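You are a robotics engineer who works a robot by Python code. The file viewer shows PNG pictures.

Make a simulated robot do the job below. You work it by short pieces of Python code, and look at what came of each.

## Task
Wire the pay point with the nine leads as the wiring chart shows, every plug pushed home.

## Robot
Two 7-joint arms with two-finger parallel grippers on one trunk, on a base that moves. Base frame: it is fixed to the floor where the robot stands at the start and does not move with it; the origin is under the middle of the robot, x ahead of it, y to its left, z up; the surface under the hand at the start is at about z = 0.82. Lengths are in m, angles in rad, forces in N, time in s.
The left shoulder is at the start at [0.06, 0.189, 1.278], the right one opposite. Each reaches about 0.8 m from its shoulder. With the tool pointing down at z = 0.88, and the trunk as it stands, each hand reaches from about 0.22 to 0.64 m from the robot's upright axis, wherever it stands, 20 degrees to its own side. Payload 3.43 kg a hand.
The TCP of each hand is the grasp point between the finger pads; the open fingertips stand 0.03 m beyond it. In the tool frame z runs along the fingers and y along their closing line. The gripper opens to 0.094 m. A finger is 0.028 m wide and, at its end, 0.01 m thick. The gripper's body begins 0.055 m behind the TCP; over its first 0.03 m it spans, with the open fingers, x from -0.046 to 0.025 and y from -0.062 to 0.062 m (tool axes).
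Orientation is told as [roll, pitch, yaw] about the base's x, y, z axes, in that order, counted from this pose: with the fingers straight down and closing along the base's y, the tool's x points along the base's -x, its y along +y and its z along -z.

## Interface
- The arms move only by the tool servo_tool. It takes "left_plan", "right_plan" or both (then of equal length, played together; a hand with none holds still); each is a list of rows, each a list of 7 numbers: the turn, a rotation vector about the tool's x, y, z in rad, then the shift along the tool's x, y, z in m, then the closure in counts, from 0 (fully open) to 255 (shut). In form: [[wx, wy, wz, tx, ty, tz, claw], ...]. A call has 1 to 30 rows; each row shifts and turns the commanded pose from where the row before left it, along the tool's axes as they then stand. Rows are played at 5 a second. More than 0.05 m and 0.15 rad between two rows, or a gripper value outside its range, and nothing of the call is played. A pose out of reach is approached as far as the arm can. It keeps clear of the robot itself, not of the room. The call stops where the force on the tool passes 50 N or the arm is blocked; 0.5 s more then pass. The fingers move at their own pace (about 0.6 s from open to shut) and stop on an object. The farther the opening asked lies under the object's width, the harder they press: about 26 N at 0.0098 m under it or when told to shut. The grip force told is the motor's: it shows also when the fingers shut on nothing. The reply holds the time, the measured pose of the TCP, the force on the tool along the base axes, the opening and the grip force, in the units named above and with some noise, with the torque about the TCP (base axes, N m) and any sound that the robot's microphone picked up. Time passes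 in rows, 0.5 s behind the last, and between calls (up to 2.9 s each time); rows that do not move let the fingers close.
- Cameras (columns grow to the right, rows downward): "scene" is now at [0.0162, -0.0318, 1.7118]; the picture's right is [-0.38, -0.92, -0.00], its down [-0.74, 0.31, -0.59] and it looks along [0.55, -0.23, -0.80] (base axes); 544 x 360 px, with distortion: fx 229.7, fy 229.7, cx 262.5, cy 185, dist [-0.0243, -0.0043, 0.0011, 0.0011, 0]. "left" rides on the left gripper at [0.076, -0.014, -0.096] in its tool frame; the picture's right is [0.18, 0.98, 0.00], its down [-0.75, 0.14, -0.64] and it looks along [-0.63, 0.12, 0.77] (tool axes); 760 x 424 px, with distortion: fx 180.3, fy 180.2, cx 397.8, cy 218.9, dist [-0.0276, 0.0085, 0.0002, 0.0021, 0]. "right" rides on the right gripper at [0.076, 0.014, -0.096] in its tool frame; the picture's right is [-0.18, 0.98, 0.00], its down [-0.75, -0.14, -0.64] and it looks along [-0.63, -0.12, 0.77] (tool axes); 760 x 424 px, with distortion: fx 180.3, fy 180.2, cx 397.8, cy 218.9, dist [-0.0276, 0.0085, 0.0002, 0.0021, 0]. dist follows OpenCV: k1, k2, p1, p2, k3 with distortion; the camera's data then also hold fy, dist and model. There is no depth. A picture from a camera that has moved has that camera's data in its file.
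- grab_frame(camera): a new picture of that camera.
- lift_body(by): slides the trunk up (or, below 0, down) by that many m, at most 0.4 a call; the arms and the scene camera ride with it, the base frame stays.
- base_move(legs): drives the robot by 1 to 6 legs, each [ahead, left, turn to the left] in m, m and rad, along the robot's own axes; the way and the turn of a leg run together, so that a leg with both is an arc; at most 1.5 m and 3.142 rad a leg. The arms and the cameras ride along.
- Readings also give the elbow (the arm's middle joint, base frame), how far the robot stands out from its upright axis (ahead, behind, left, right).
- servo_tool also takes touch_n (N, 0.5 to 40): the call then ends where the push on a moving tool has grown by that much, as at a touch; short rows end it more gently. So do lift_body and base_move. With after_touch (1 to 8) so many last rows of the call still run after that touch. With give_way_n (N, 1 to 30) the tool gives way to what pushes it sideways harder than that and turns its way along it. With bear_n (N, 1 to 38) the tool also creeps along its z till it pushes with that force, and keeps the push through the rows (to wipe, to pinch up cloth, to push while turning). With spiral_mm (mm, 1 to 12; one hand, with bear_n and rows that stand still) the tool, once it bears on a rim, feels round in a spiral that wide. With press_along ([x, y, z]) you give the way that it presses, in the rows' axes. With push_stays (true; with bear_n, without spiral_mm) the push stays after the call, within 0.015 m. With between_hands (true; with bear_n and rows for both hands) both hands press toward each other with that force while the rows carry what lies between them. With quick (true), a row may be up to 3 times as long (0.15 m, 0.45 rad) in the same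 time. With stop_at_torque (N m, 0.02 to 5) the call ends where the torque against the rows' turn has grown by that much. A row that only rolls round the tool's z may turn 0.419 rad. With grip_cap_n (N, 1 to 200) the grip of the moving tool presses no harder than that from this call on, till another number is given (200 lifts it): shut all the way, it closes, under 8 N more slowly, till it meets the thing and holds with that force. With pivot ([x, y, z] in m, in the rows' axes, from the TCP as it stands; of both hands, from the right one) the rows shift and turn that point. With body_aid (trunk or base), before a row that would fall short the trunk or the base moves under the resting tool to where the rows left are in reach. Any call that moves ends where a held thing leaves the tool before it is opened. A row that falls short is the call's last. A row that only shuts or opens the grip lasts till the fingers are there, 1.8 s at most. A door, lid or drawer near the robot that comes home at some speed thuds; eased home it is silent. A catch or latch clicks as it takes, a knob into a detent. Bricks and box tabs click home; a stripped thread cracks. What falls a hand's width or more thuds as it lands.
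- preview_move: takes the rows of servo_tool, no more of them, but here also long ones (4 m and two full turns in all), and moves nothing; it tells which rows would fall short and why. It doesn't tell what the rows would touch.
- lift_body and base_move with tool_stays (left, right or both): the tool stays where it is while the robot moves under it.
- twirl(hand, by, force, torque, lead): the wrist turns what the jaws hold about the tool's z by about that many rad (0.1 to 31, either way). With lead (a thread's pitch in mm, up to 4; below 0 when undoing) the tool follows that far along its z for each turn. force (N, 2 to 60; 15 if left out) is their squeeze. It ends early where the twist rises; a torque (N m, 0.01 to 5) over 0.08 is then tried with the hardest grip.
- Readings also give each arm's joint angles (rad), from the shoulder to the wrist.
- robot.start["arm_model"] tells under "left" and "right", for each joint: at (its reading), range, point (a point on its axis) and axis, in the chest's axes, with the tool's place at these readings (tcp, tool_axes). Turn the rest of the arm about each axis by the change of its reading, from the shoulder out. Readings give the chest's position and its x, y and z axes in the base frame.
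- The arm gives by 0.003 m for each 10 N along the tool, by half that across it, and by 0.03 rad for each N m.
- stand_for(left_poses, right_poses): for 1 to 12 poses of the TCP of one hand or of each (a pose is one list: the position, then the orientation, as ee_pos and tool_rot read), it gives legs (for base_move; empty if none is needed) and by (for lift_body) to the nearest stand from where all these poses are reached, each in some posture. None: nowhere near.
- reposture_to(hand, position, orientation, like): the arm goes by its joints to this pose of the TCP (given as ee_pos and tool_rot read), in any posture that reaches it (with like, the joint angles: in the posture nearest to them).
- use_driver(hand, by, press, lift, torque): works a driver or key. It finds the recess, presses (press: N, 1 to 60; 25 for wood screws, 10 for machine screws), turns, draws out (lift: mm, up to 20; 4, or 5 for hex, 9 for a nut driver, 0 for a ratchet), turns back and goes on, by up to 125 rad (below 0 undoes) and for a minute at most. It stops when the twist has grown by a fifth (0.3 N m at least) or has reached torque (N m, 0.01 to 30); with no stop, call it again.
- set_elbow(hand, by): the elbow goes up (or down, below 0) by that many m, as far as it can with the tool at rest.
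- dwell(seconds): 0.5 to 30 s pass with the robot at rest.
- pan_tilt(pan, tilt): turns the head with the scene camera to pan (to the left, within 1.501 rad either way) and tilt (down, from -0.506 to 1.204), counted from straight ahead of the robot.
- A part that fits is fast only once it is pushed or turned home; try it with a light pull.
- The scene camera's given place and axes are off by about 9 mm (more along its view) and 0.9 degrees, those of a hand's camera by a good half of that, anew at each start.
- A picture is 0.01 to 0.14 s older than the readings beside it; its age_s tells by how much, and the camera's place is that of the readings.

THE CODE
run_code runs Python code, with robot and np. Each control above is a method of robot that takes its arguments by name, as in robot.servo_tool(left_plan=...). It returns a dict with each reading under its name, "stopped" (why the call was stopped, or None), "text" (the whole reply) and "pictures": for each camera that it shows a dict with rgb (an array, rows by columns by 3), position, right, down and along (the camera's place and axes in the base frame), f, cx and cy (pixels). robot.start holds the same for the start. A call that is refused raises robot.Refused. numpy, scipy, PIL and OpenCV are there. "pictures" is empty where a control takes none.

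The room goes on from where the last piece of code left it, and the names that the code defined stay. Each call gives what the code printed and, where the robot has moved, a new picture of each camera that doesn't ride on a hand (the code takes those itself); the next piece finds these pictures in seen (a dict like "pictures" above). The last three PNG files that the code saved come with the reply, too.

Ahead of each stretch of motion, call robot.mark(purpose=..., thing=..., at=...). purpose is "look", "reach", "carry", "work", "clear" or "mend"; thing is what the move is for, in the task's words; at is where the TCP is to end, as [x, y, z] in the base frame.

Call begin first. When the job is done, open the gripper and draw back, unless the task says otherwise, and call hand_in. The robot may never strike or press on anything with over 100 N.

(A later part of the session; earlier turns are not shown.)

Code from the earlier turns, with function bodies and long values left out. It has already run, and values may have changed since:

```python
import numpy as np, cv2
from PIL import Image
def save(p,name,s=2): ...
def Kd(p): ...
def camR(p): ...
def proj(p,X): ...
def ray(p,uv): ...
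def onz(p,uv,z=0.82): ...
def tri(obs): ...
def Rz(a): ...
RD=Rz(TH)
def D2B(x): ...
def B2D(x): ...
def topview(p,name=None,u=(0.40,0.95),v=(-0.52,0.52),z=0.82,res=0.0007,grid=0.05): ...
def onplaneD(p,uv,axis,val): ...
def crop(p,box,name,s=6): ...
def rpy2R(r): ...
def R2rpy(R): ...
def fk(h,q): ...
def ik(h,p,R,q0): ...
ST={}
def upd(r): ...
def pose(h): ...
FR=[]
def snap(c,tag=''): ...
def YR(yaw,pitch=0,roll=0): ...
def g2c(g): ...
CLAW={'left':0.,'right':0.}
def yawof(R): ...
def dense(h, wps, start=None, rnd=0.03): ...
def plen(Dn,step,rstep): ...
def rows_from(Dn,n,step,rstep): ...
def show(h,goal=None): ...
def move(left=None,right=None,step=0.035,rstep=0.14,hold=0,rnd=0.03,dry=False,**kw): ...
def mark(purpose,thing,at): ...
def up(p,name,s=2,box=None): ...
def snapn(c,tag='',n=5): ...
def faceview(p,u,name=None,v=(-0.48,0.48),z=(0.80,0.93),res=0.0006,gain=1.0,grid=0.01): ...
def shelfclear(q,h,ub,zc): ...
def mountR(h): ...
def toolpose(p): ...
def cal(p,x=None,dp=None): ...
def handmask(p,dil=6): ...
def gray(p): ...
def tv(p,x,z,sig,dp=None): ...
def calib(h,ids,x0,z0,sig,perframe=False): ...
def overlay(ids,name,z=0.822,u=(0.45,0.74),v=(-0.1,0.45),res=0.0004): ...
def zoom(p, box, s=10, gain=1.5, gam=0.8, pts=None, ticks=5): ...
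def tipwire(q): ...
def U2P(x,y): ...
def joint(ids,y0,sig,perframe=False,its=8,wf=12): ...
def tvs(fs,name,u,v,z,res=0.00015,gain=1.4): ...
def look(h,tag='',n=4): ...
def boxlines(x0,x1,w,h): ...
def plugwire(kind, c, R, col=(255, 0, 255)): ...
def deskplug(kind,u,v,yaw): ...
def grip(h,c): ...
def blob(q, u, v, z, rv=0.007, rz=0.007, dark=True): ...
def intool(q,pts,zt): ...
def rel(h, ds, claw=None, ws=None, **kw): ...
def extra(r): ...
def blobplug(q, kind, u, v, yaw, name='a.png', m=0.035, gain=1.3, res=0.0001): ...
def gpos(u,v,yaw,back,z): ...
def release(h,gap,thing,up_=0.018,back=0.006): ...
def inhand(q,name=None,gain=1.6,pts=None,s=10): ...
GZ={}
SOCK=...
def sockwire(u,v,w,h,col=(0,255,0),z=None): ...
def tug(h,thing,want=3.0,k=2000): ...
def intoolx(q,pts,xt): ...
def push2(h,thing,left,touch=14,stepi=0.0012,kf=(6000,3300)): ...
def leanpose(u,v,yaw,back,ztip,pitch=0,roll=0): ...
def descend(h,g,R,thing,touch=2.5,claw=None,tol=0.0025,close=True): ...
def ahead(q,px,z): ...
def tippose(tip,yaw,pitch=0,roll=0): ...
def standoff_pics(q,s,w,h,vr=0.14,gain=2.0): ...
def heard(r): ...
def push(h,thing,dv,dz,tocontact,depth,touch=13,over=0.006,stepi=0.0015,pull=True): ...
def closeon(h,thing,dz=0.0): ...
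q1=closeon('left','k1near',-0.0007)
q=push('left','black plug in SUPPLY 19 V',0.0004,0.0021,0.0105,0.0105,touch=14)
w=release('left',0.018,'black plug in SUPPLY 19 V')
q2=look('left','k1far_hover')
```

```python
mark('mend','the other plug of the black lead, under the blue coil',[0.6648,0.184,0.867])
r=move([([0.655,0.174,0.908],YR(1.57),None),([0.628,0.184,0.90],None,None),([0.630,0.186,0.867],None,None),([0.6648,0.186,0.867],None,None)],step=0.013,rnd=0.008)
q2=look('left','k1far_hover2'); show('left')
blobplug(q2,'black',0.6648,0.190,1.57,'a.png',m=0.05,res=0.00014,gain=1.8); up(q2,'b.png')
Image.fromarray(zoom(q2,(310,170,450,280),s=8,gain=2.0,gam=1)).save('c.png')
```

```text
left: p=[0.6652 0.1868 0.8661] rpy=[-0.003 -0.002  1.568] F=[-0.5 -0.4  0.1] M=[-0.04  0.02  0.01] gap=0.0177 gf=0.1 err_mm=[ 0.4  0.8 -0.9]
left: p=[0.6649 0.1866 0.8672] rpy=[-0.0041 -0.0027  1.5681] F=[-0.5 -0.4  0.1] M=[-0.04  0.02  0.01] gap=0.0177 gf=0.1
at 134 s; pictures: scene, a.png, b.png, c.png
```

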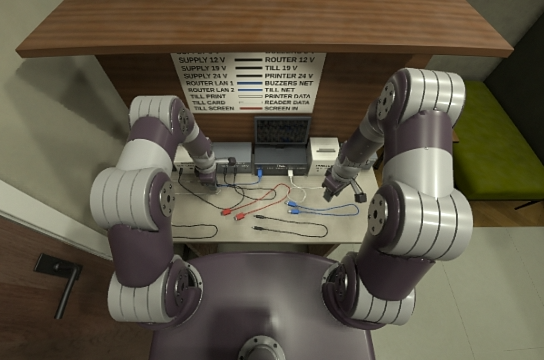

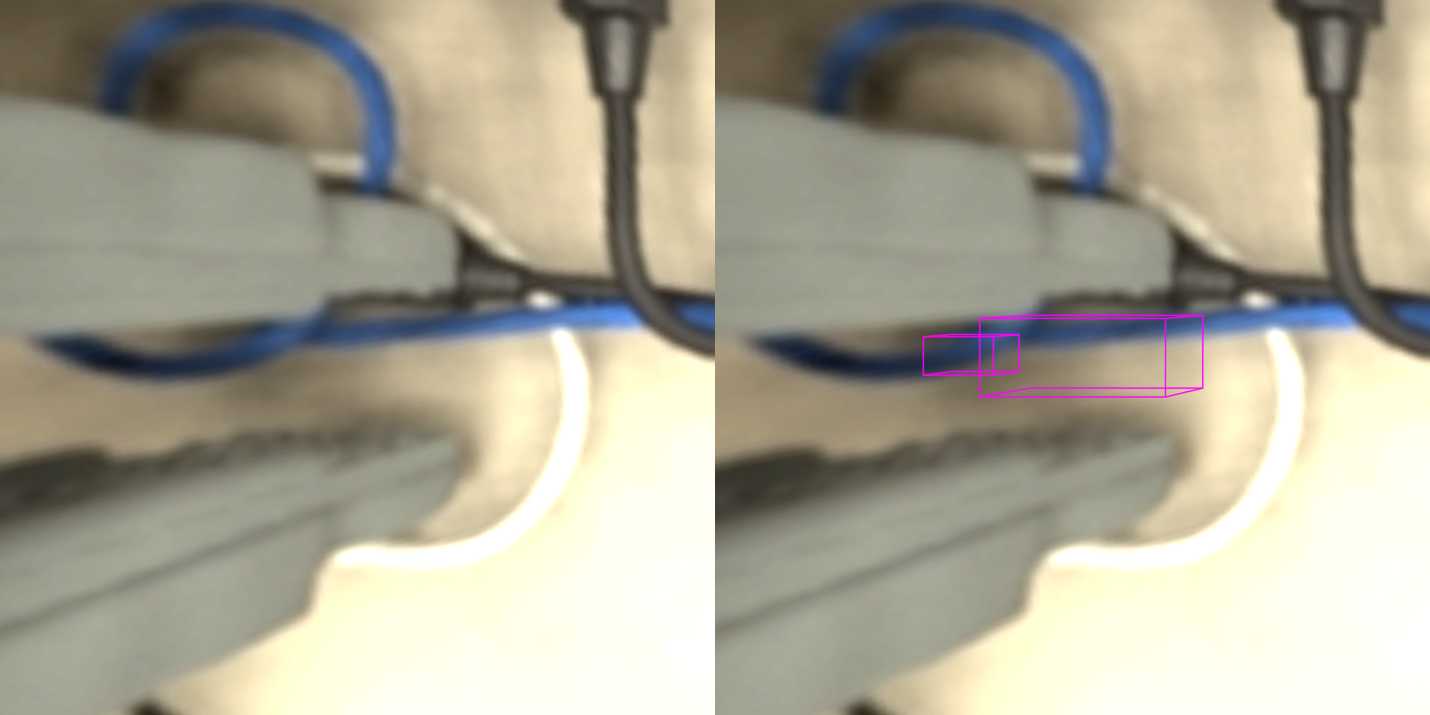

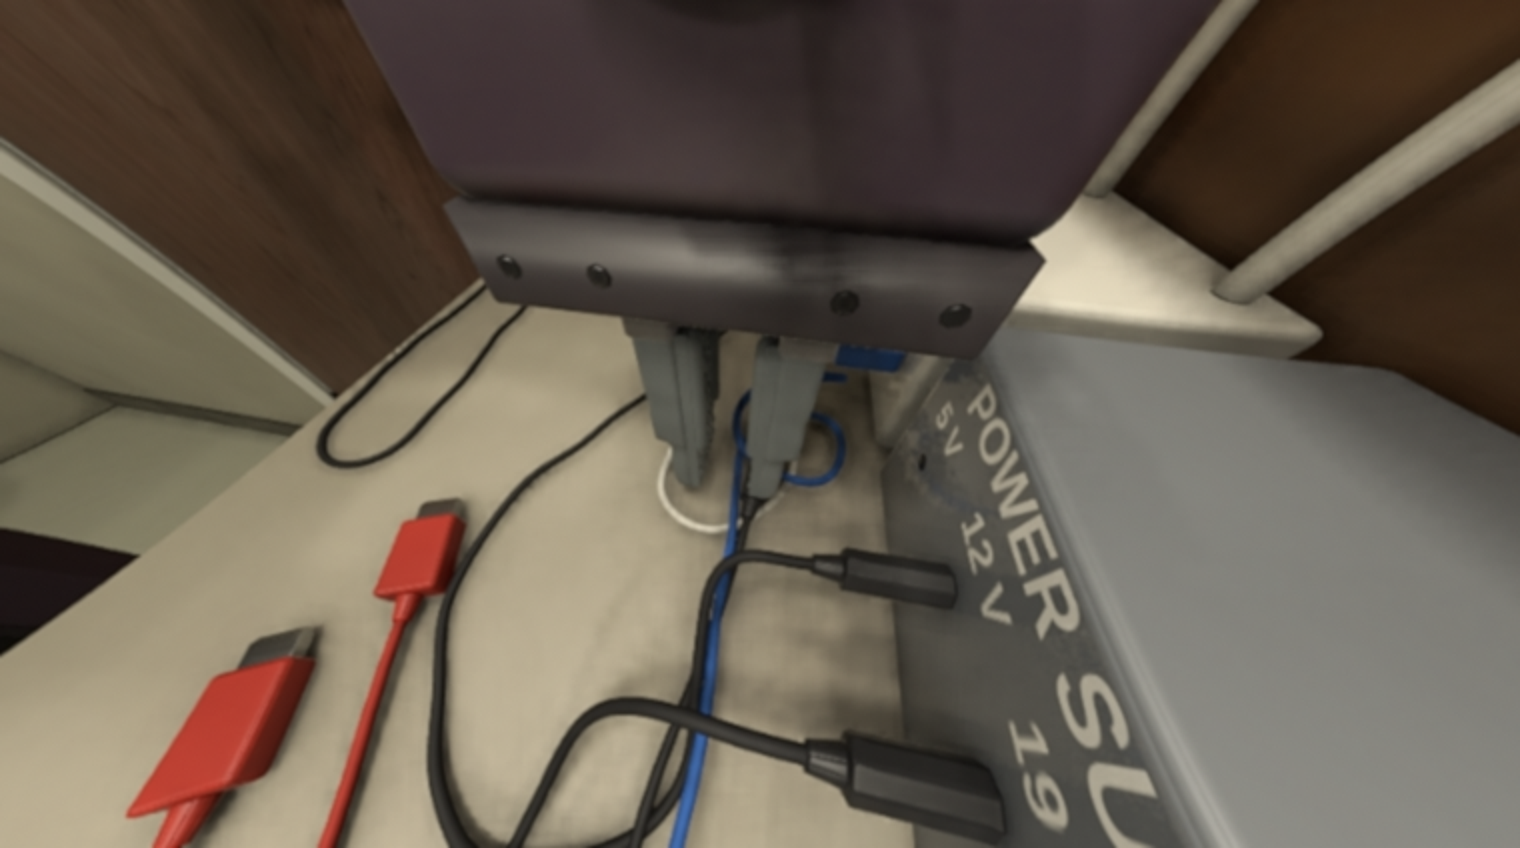

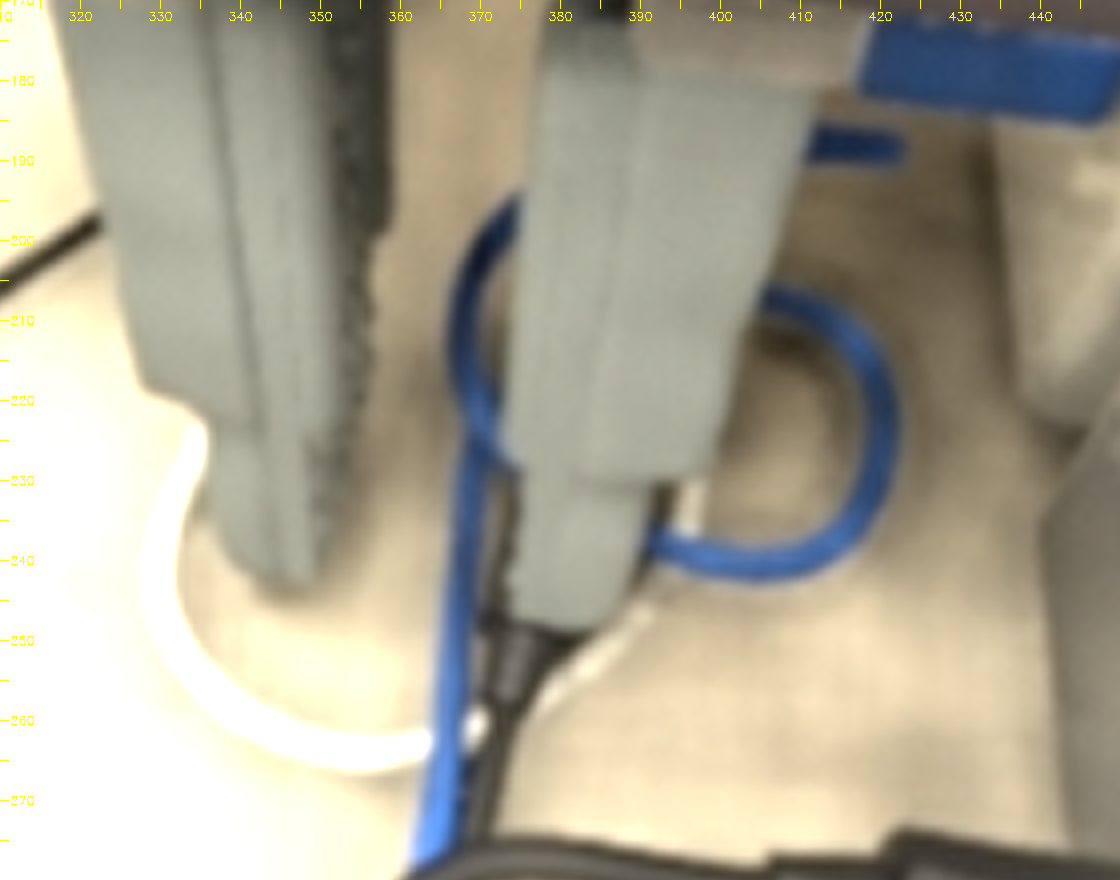

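```python
mark('mend','the other plug of the black lead, under the blue coil',[0.655,0.12,0.925])
r=move([([0.6645,0.186,0.905],None,None),([0.655,0.12,0.925],None,None)],step=0.02,rnd=0.015)
q2=look('left','k1far_look'); show('left')
topview(q2,'a.png',u=(0.58,0.74),v=(-0.04,0.26),z=0.826,res=0.00022,grid=0.01); up(q2,'b.png')
qr=look('right'); topview(snapn('scene',n=3),'c.png',u=(0.45,0.8),v=(-0.25,0.45),res=0.0005)
```

```text
left: p=[0.6548 0.1192 0.9246] rpy=[-0.005  0.002  1.568] F=[ 0.3  0.3 -0.3] M=[-0.03  0.01 -0.02] gap=0.0178 gf=0.0 err_mm=[-0.2 -0.8 -0.4]
left: p=[0.6542 0.1194 0.9255] rpy=[-0.006   0.0013  1.5676] F=[ 0.3  0.3 -0.3] M=[-0.03  0.01 -0.02] gap=0.0178 gf=0.0
at 136 s; pictures: scene, a.png, b.png, c.png
```

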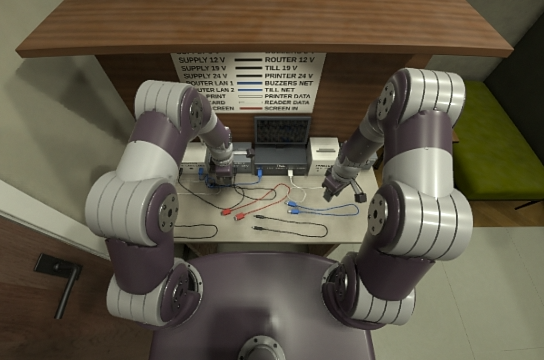

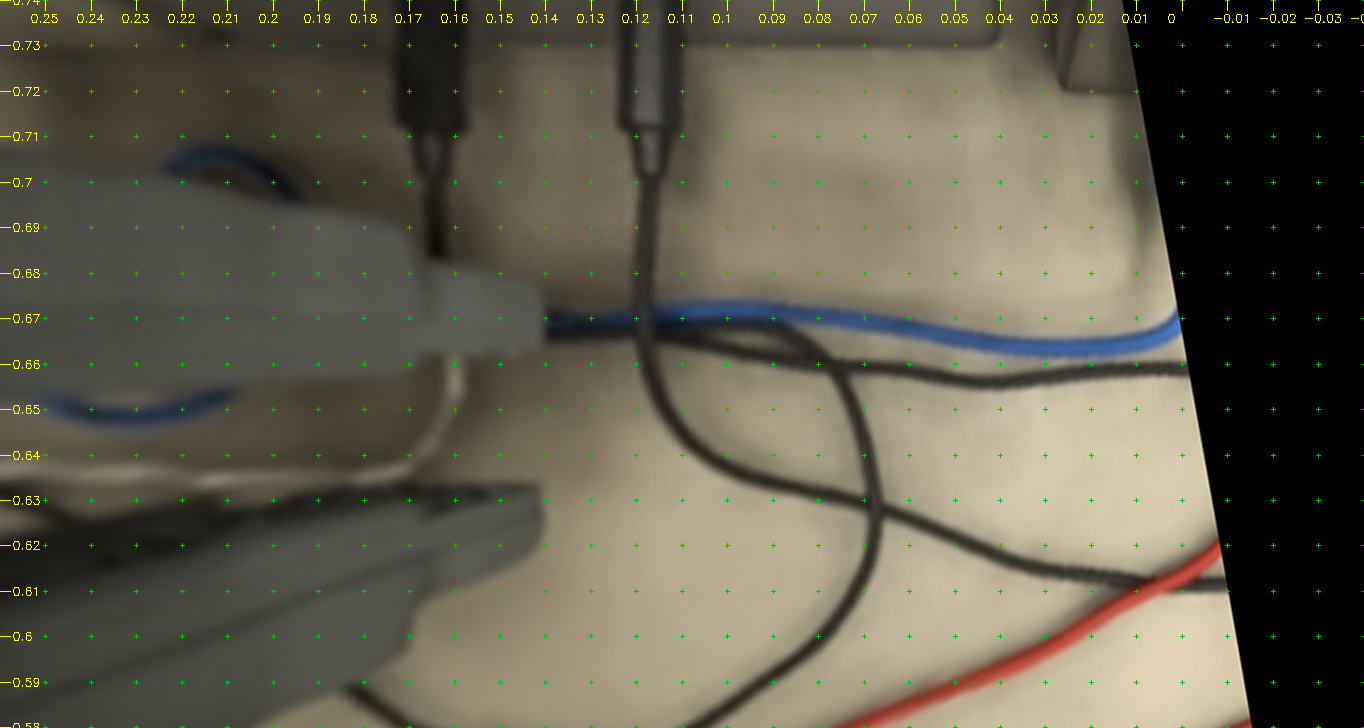

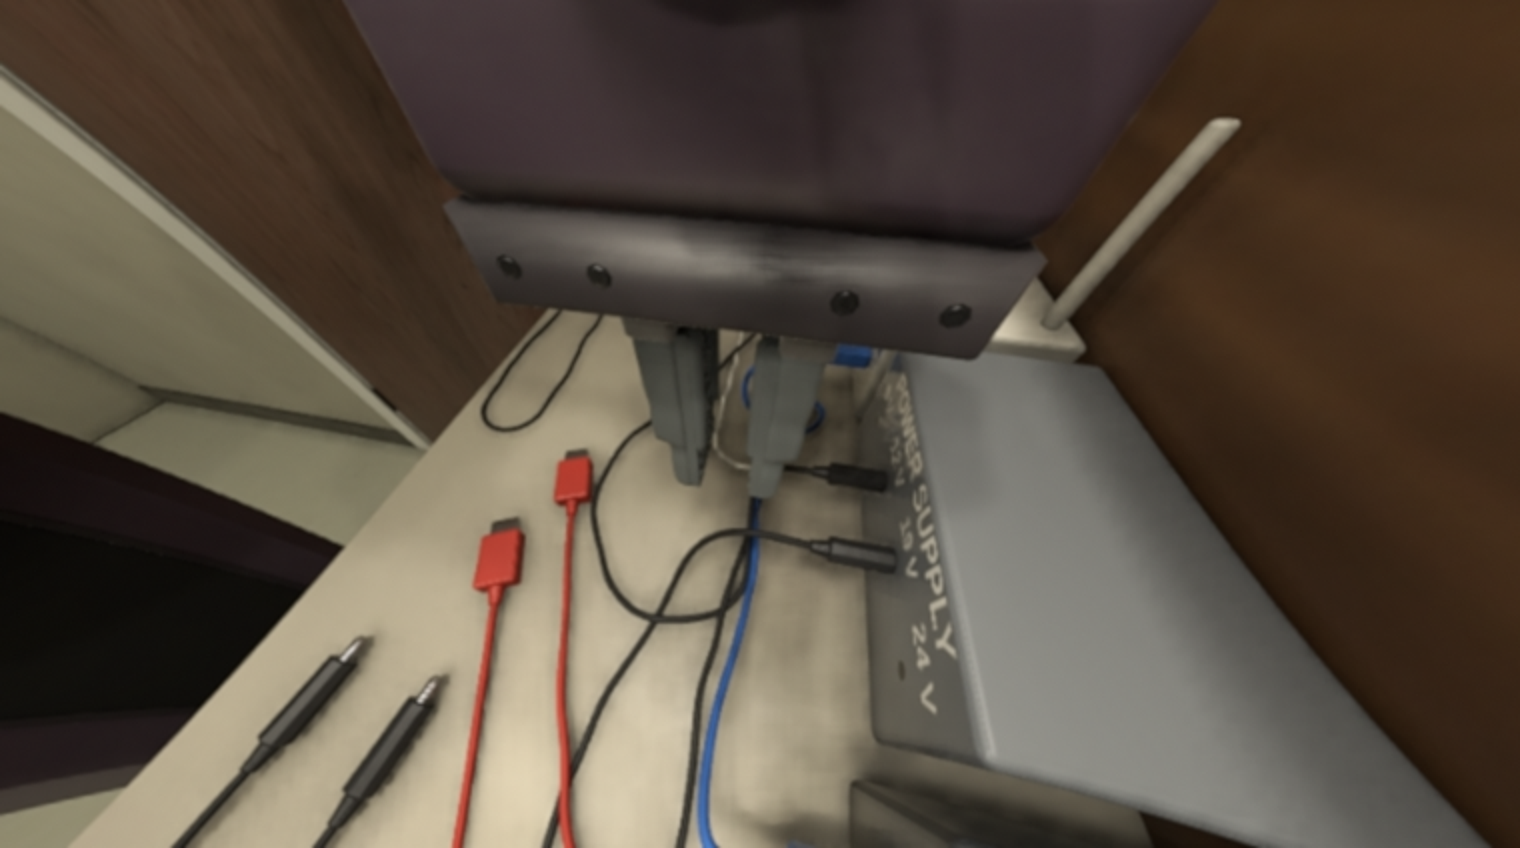

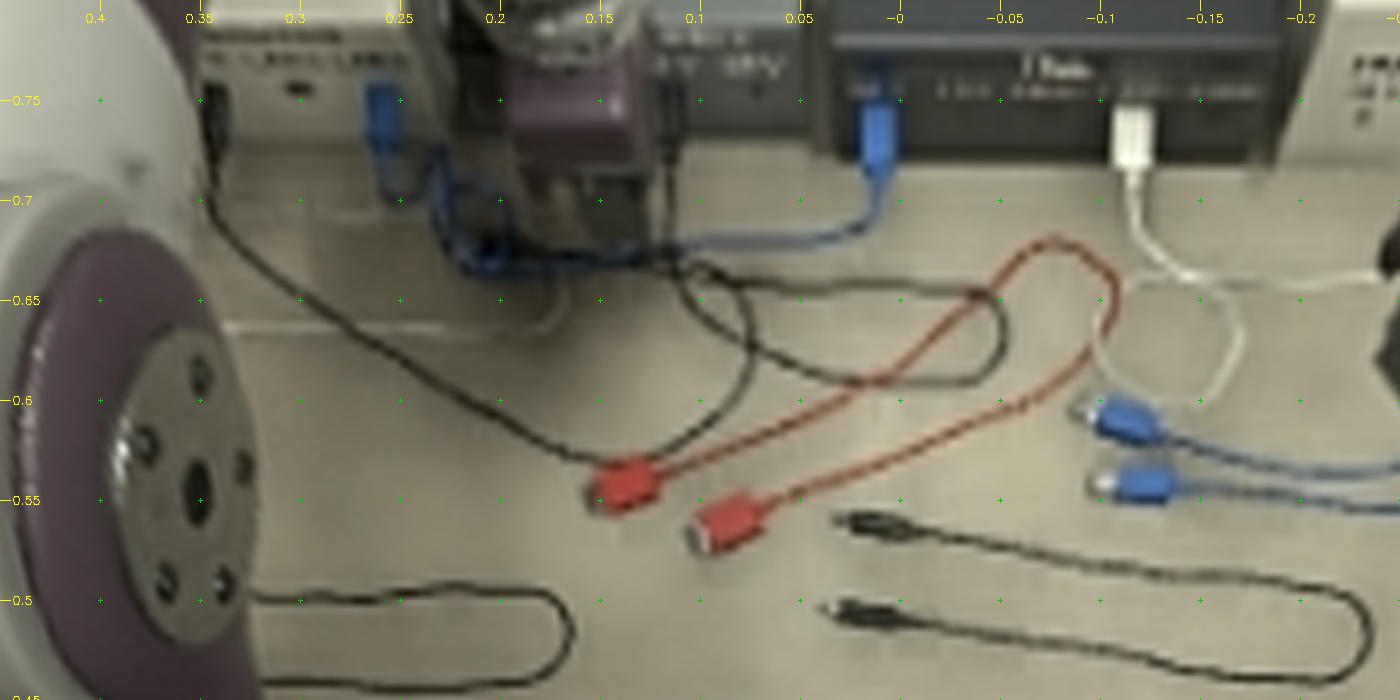

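```python
import inspect
qs=snapn('scene',n=4); ql=look('left','resume'); qr=look('right','resume')
show('left'); show('right')
im=topview(qs,None,u=(0.42,0.82),v=(-0.50,0.50),z=0.825,res=0.0006); Image.fromarray(np.clip(im*1.2,0,255).astype(np.uint8)).save('a.png')
up(ql,'b.png')
im=topview(ql,None,u=(0.56,0.76),v=(-0.08,0.32),z=0.828,res=0.00025,grid=0.02); Image.fromarray(np.clip(im*1.3,0,255).astype(np.uint8)).save('c.png')
```

```text
left: p=[0.6542 0.1194 0.9255] rpy=[-0.006   0.0013  1.5676] F=[ 0.3  0.3 -0.3] M=[-0.03  0.01 -0.02] gap=0.0178 gf=0.0
right: p=[ 0.5782 -0.2387  0.9413] rpy=[0.0004 0.0003 0.6032] F=[-0.3 -0.  -0.1] M=[0.03 0.01 0.02] gap=0.0282 gf=0.0
at 136 s; pictures: a.png, b.png, c.png
```

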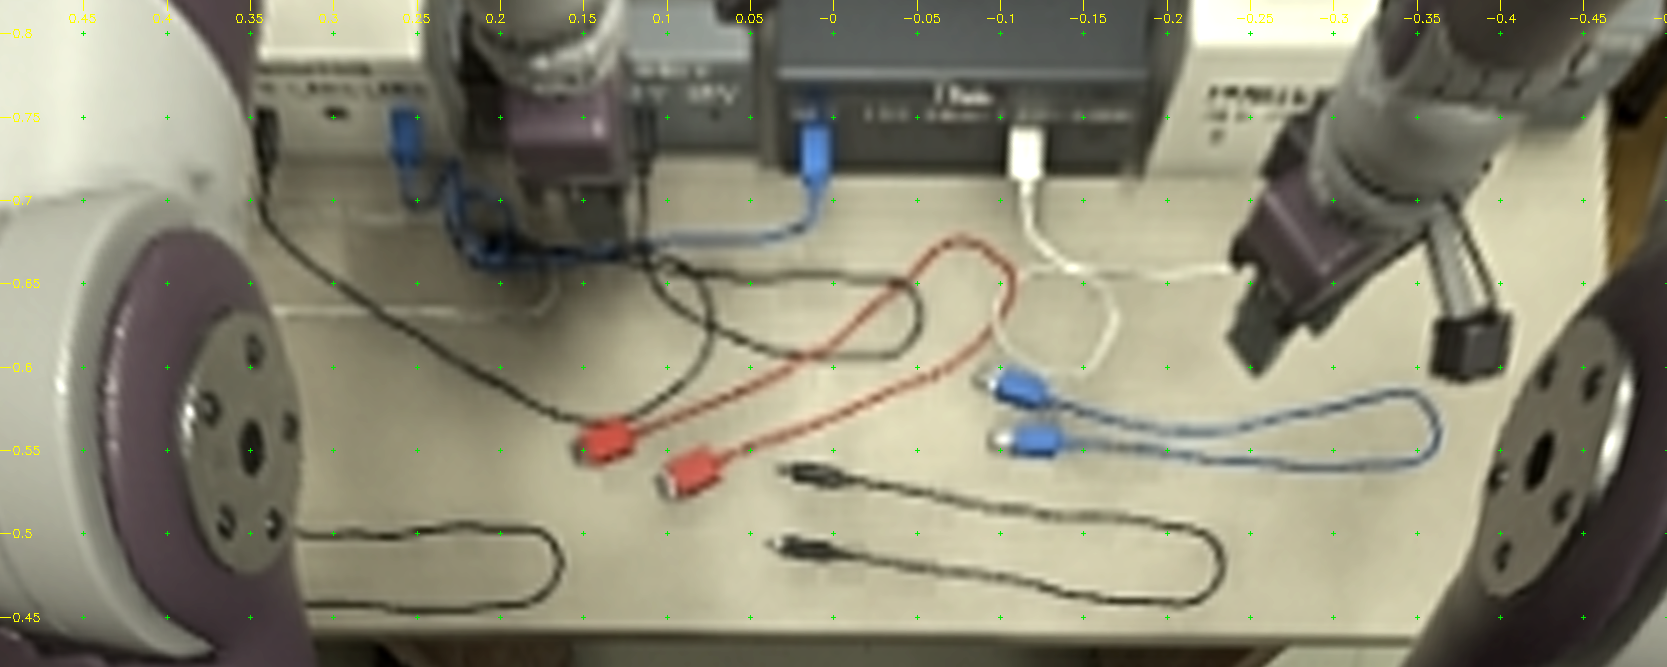

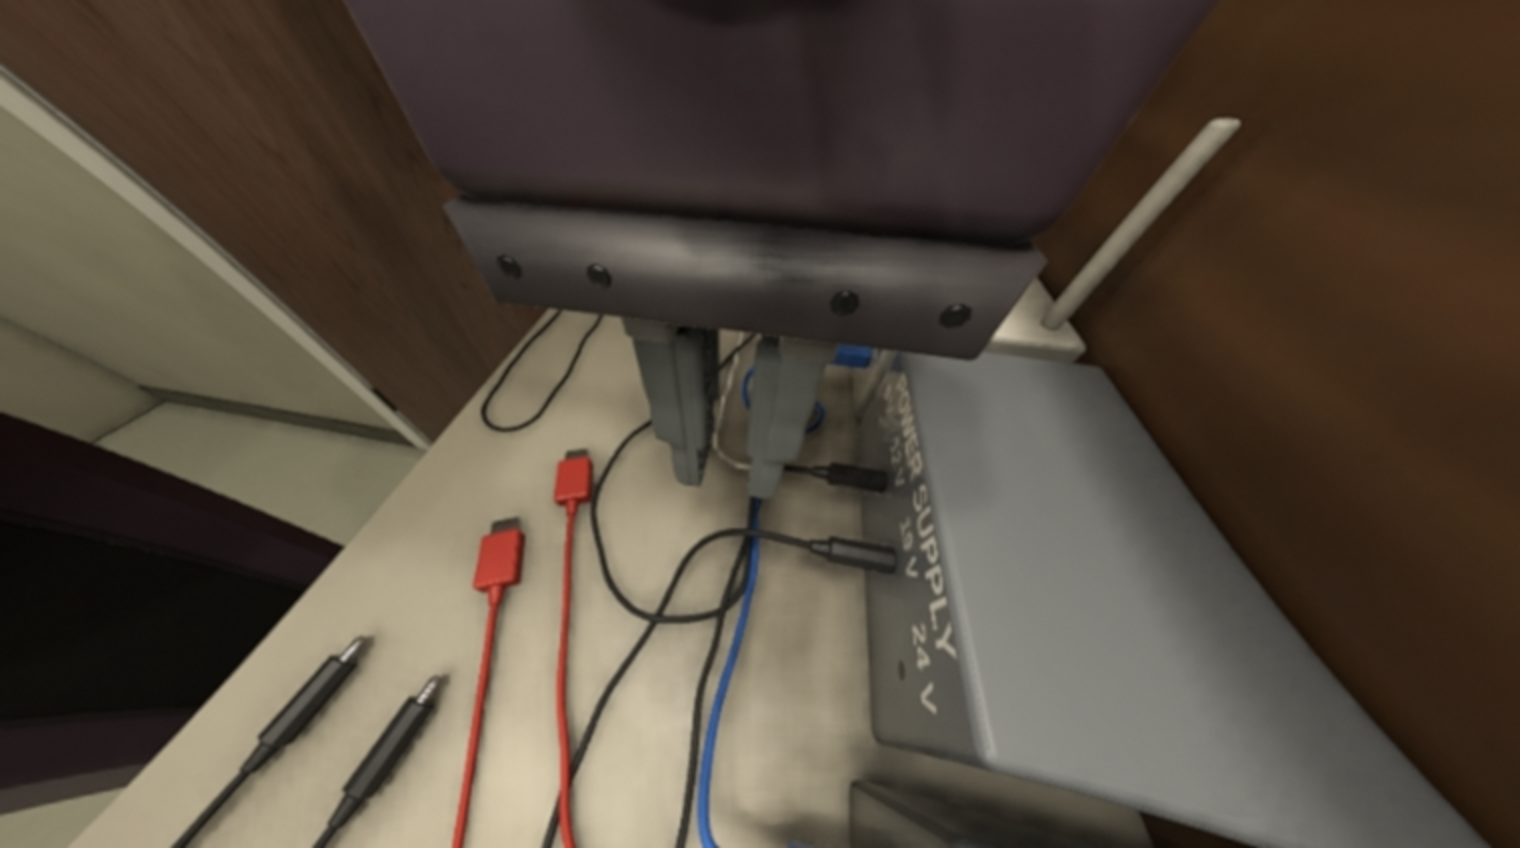

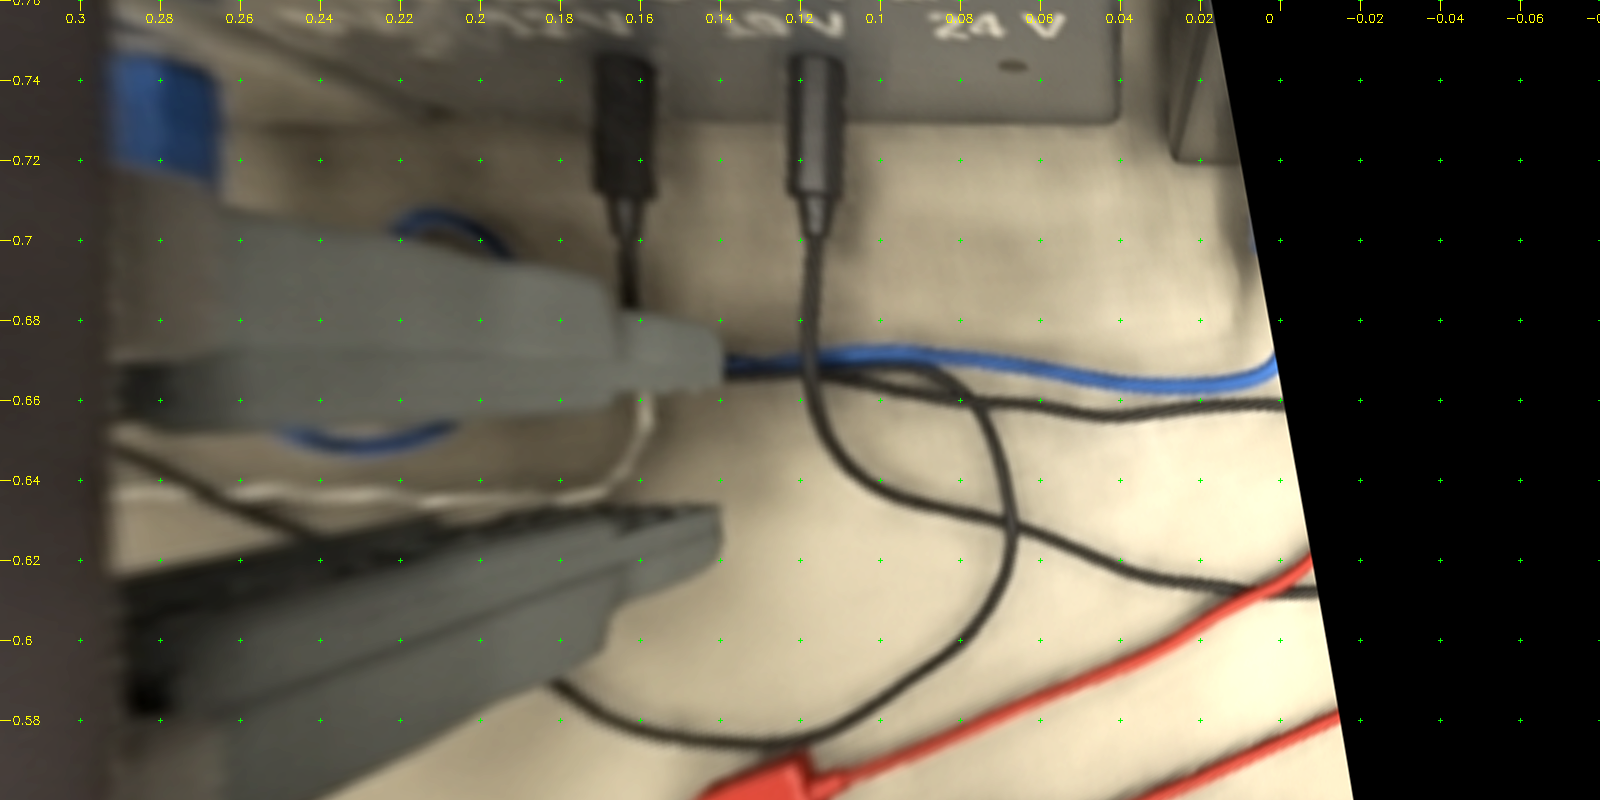

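```python
for p in FR[-16:]:
    print(p['id'],p['cam'],p['tag'], np.round(B2D(p['tp']),4) if 'tp' in p else '', np.round(R2rpy(RD.T@p['tR']),2) if 'tp' in p else '', p.get('gap'))
```

```text
76 left  [0.6232 0.3134 0.9457] [-0.   -0.    0.39] 0.0186
77 left k1near_hover [0.6187 0.1572 0.873 ] [-0.   -0.    1.57] 0.0173
78 left k1near_down [0.6196 0.1742 0.8533] [-0.    0.    1.57] 0.0172
79 left k1near_down2 [0.6204 0.2022 0.8553] [-0.    0.    1.57] 0.0173
80 left k1near grip [0.6204 0.2021 0.8552] [0.   0.   1.57] 0.0108
81 left s19_standoff [0.6923 0.103  0.8878] [-0.  0. -0.] 0.0108
82 left black plug in SUPPLY 19 V [0.7119 0.1041 0.8909] [ 0.    0.02 -0.  ] 0.0108
83 left black plug in SUPPLY 19 V done [0.7113 0.1043 0.8905] [-0.01  0.   -0.  ] 0.0108
84 left k1far_hover [0.6628 0.172  0.8932] [ 0.   -0.    1.57] 0.0178
85 left k1far_hover2 [0.6652 0.1868 0.8661] [-0.   -0.    1.57] 0.0177
86 left k1far_look [0.6548 0.1192 0.9246] [-0.01  0.    1.57] 0.0178
87 right  [ 0.5779 -0.2408  0.9416] [-0.   0.   0.6] 0.0282
88 scene    None
89 scene    None
90 left resume [0.6542 0.1194 0.9255] [-0.01  0.    1.57] 0.0178
91 right resume [ 0.5782 -0.2387  0.9413] [0.  0.  0.6] 0.0282
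at 136 s; pictures: none, as the robot has not moved
```

```python
a=zoom(cal(FR[84]),(300,140,460,280),s=5,gain=1.8); b=zoom(cal(FR[85]),(300,140,460,280),s=5,gain=1.8)
Image.fromarray(np.hstack([a,b])).save('a.png')
qs=snapn('scene',n=8)
im=topview(qs,None,u=(0.58,0.78),v=(-0.08,0.34),z=0.828,res=0.0003,grid=0.02); Image.fromarray(np.clip(im*1.6,0,255).astype(np.uint8)).save('b.png')
up(qr,'c.png')
```

```text
at 136 s; pictures: a.png, b.png, c.png
```

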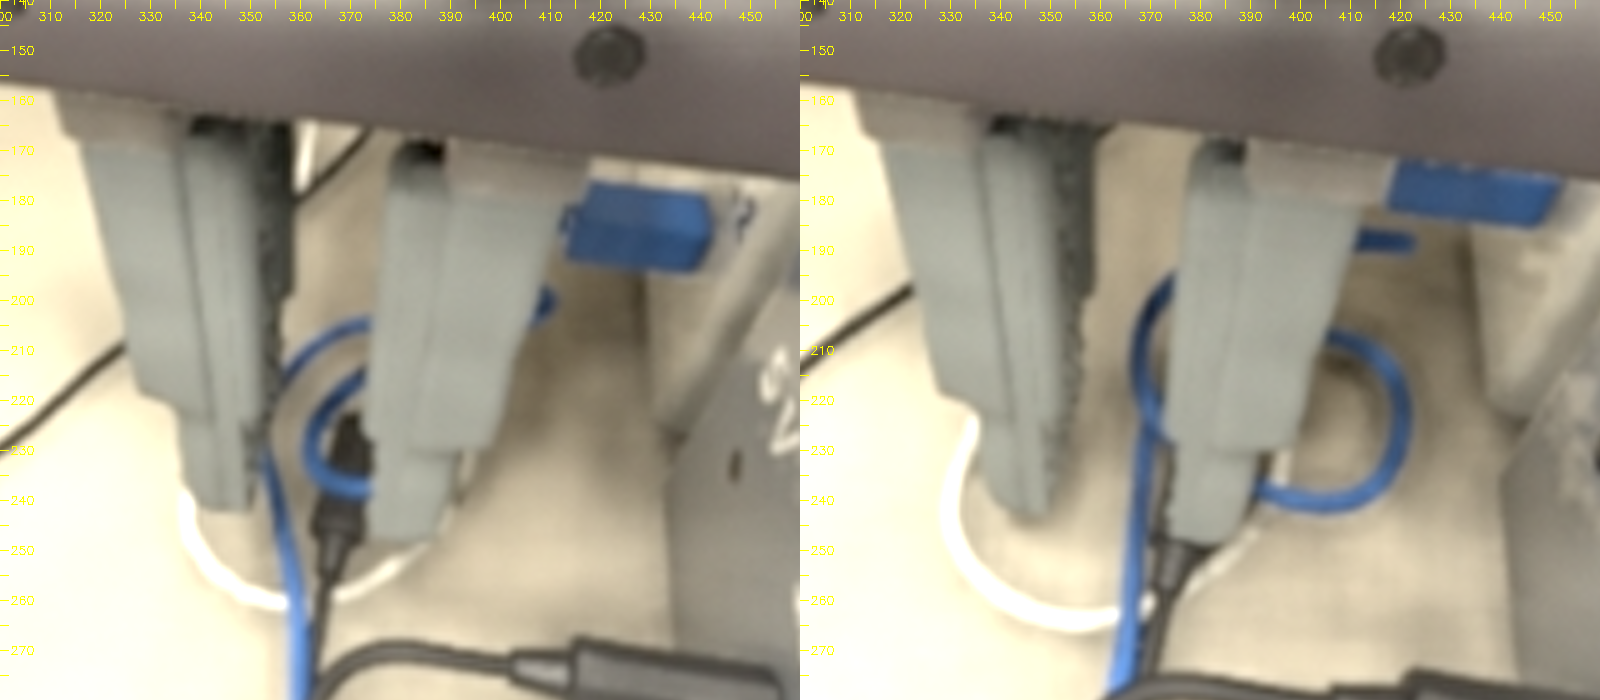

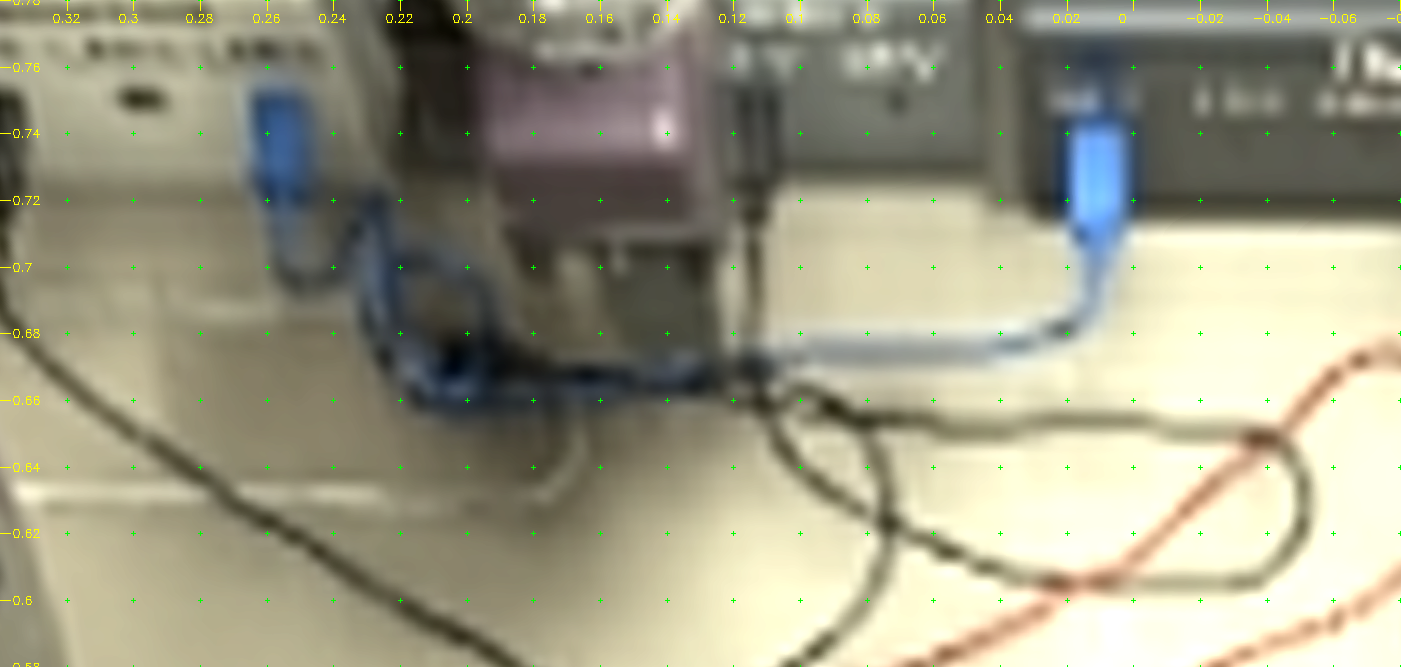

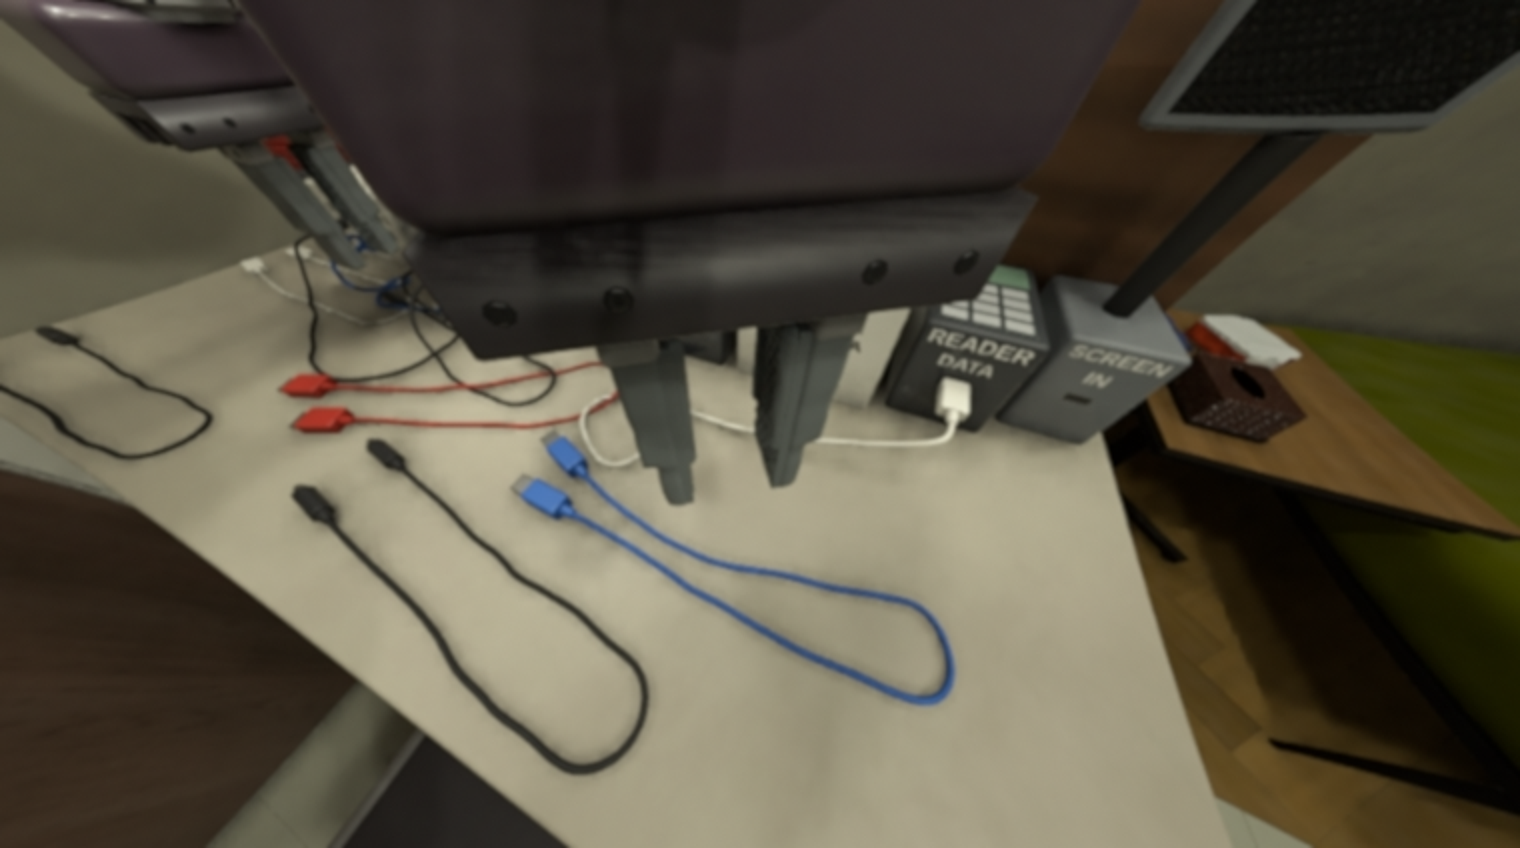

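```python
q=ql
# cable position at v=0.045 from the overhead hand picture
res=0.0001
im=topview(q,None,u=(0.64,0.68),v=(0.02,0.07),z=0.8216,res=res,grid=0).astype(float)
for vv in (0.06,0.045,0.03):
    c=int((0.07-vv)/res); col=im[:,c-20:c+20].mean(1); us=0.68-np.arange(len(col))*res
    dark=(col.sum(1)<260)&(col[:,2]<col[:,0]+15); blue=col[:,2]>col[:,0]+30
    print(vv,'black',us[dark].min(),us[dark].max(),'blue',us[blue].min(),us[blue].max())
print(B2D(q['position']))
R=YR(1.57); c=g2c(0.010)
W=[([0.646,0.045,0.90],R,c),([0.646,0.045,0.864],R,c),([0.6555,0.045,0.861],R,c)]
move(left=W,step=0.02,rnd=0.006,dry=True)
move(left=[([0.645,0.02,0.875],R,255),([0.637,-0.06,0.895],YR(1.4),255),([0.63,-0.115,0.885],YR(1.1),255)],dry=True)
```

```text
0.06 black 0.6567000000000001 0.66 blue 0.6661 0.6693
0.045 black 0.6545000000000001 0.6573 blue 0.6632 0.6667000000000001
0.03 black 0.6556000000000001 0.6585000000000001 blue 0.6615000000000001 0.6653
[0.6649 0.0407 1.0252]
9 rows
every row is in reach
10 rows
every row is in reach
at 136 s; pictures: scene
```

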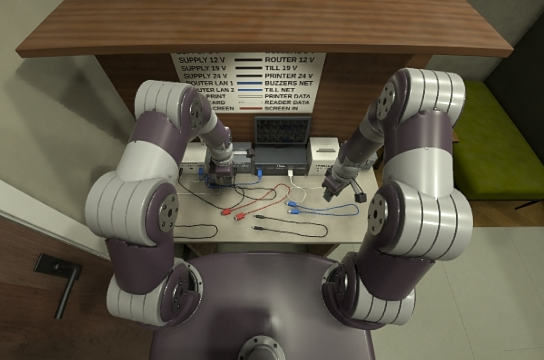

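```python
R=YR(1.57); c=g2c(0.011)
mark('mend','black 19 V lead: pinch its cable to draw the buried plug out',[0.657,0.045,0.850])
r=move(left=[([0.6435,0.045,0.912],R,c),([0.6435,0.045,0.865],R,c),([0.657,0.045,0.859],R,c)],step=0.018,rnd=0.008)
q=look('left','k1 cable hover'); show('left')
Image.fromarray(zoom(q,(300,170,440,330),s=6,gain=1.5)).save('a.png')
im=topview(q,None,u=(0.62,0.70),v=(-0.02,0.10),z=0.8216,res=0.00015,grid=0.01); Image.fromarray(im).save('b.png')
```

```text
left: p=[0.6568 0.0464 0.8579] rpy=[0.002 0.003 1.569] F=[-0.8 -0.1 -0.5] M=[-0.02 -0.01 -0.02] gap=0.0103 gf=0.0 err_mm=[-0.2  1.4 -1.1]
left: p=[0.6566 0.0464 0.8581] rpy=[0.0002 0.0015 1.5677] F=[-0.8 -0.1 -0.5] M=[-0.02 -0.01 -0.02] gap=0.0103 gf=0.0
at 139 s; pictures: scene, a.png, b.png
```

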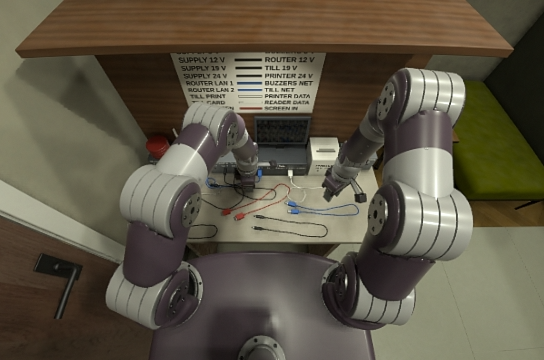

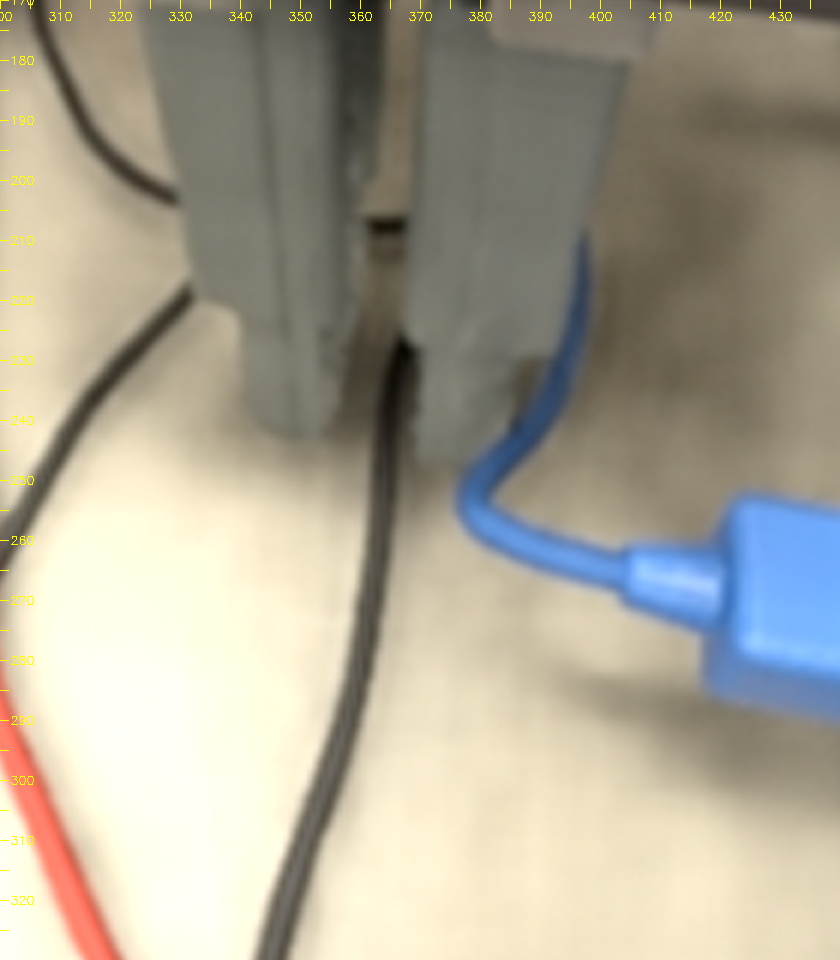

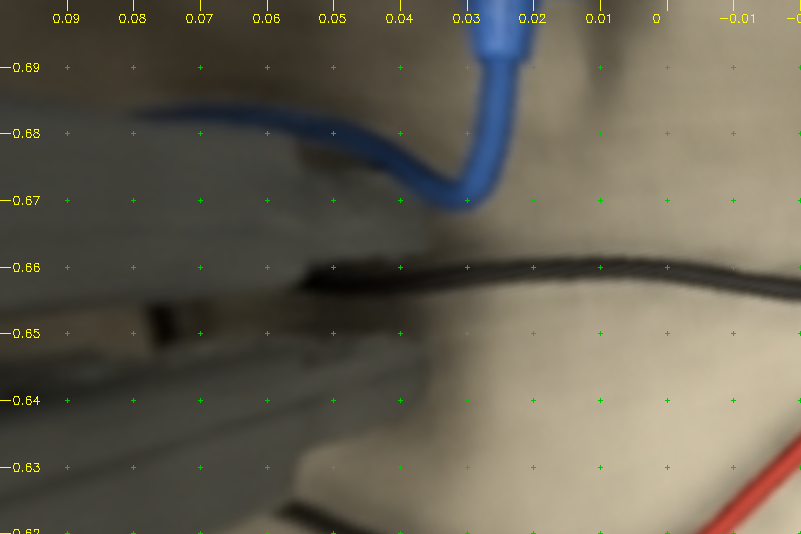

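```python
mark('mend','black 19 V lead: pinch its cable',[0.6572,0.0455,0.850])
r=rel('left',[[0.0003,0,-0.002]]*2+[[0,0,-0.0012]]*7,touch_n=2.0)
q0=look('left','k1 cable down'); show('left')
grip('left',255)
q1=look('left','k1 cable grip'); show('left')
Image.fromarray(np.hstack([zoom(q0,(320,190,420,300),s=7,gain=1.6),zoom(q1,(320,190,420,300),s=7,gain=1.6)])).save('a.png')
```

```text
>> stopped in row 7 (left hand): the force on the tool changed by as much as was asked; the commanded pose now lies on the row's line, as far along as the tool got | stopped in row 7 (left hand): the force on the tool changed by as much as was asked; the commanded pose now lies on the row's line, as far along as the tool got
left: p=[0.6579 0.0461 0.8498] rpy=[0.002 0.001 1.569] F=[-0.2  0.   1.5] M=[ 0.05 -0.01  0.  ] gap=0.0104 gf=0.1
left: p=[0.6564 0.0452 0.8503] rpy=[0.0006 0.0009 1.5681] F=[-0.2  0.   1.5] M=[ 0.05 -0.01  0.  ] gap=0.0104 gf=0.1
left: p=[0.6573 0.0455 0.8502] rpy=[0.003 0.001 1.569] F=[-0.3 -0.8  0. ] M=[0.02 0.02 0.01] gap=0.0024 gf=26.7
left: p=[0.6588 0.0453 0.8508] rpy=[ 0.002  -0.0009  1.5701] F=[-0.3 -0.8  0. ] M=[0.02 0.02 0.01] gap=0.0024 gf=26.7
at 141 s; pictures: scene, a.png
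```

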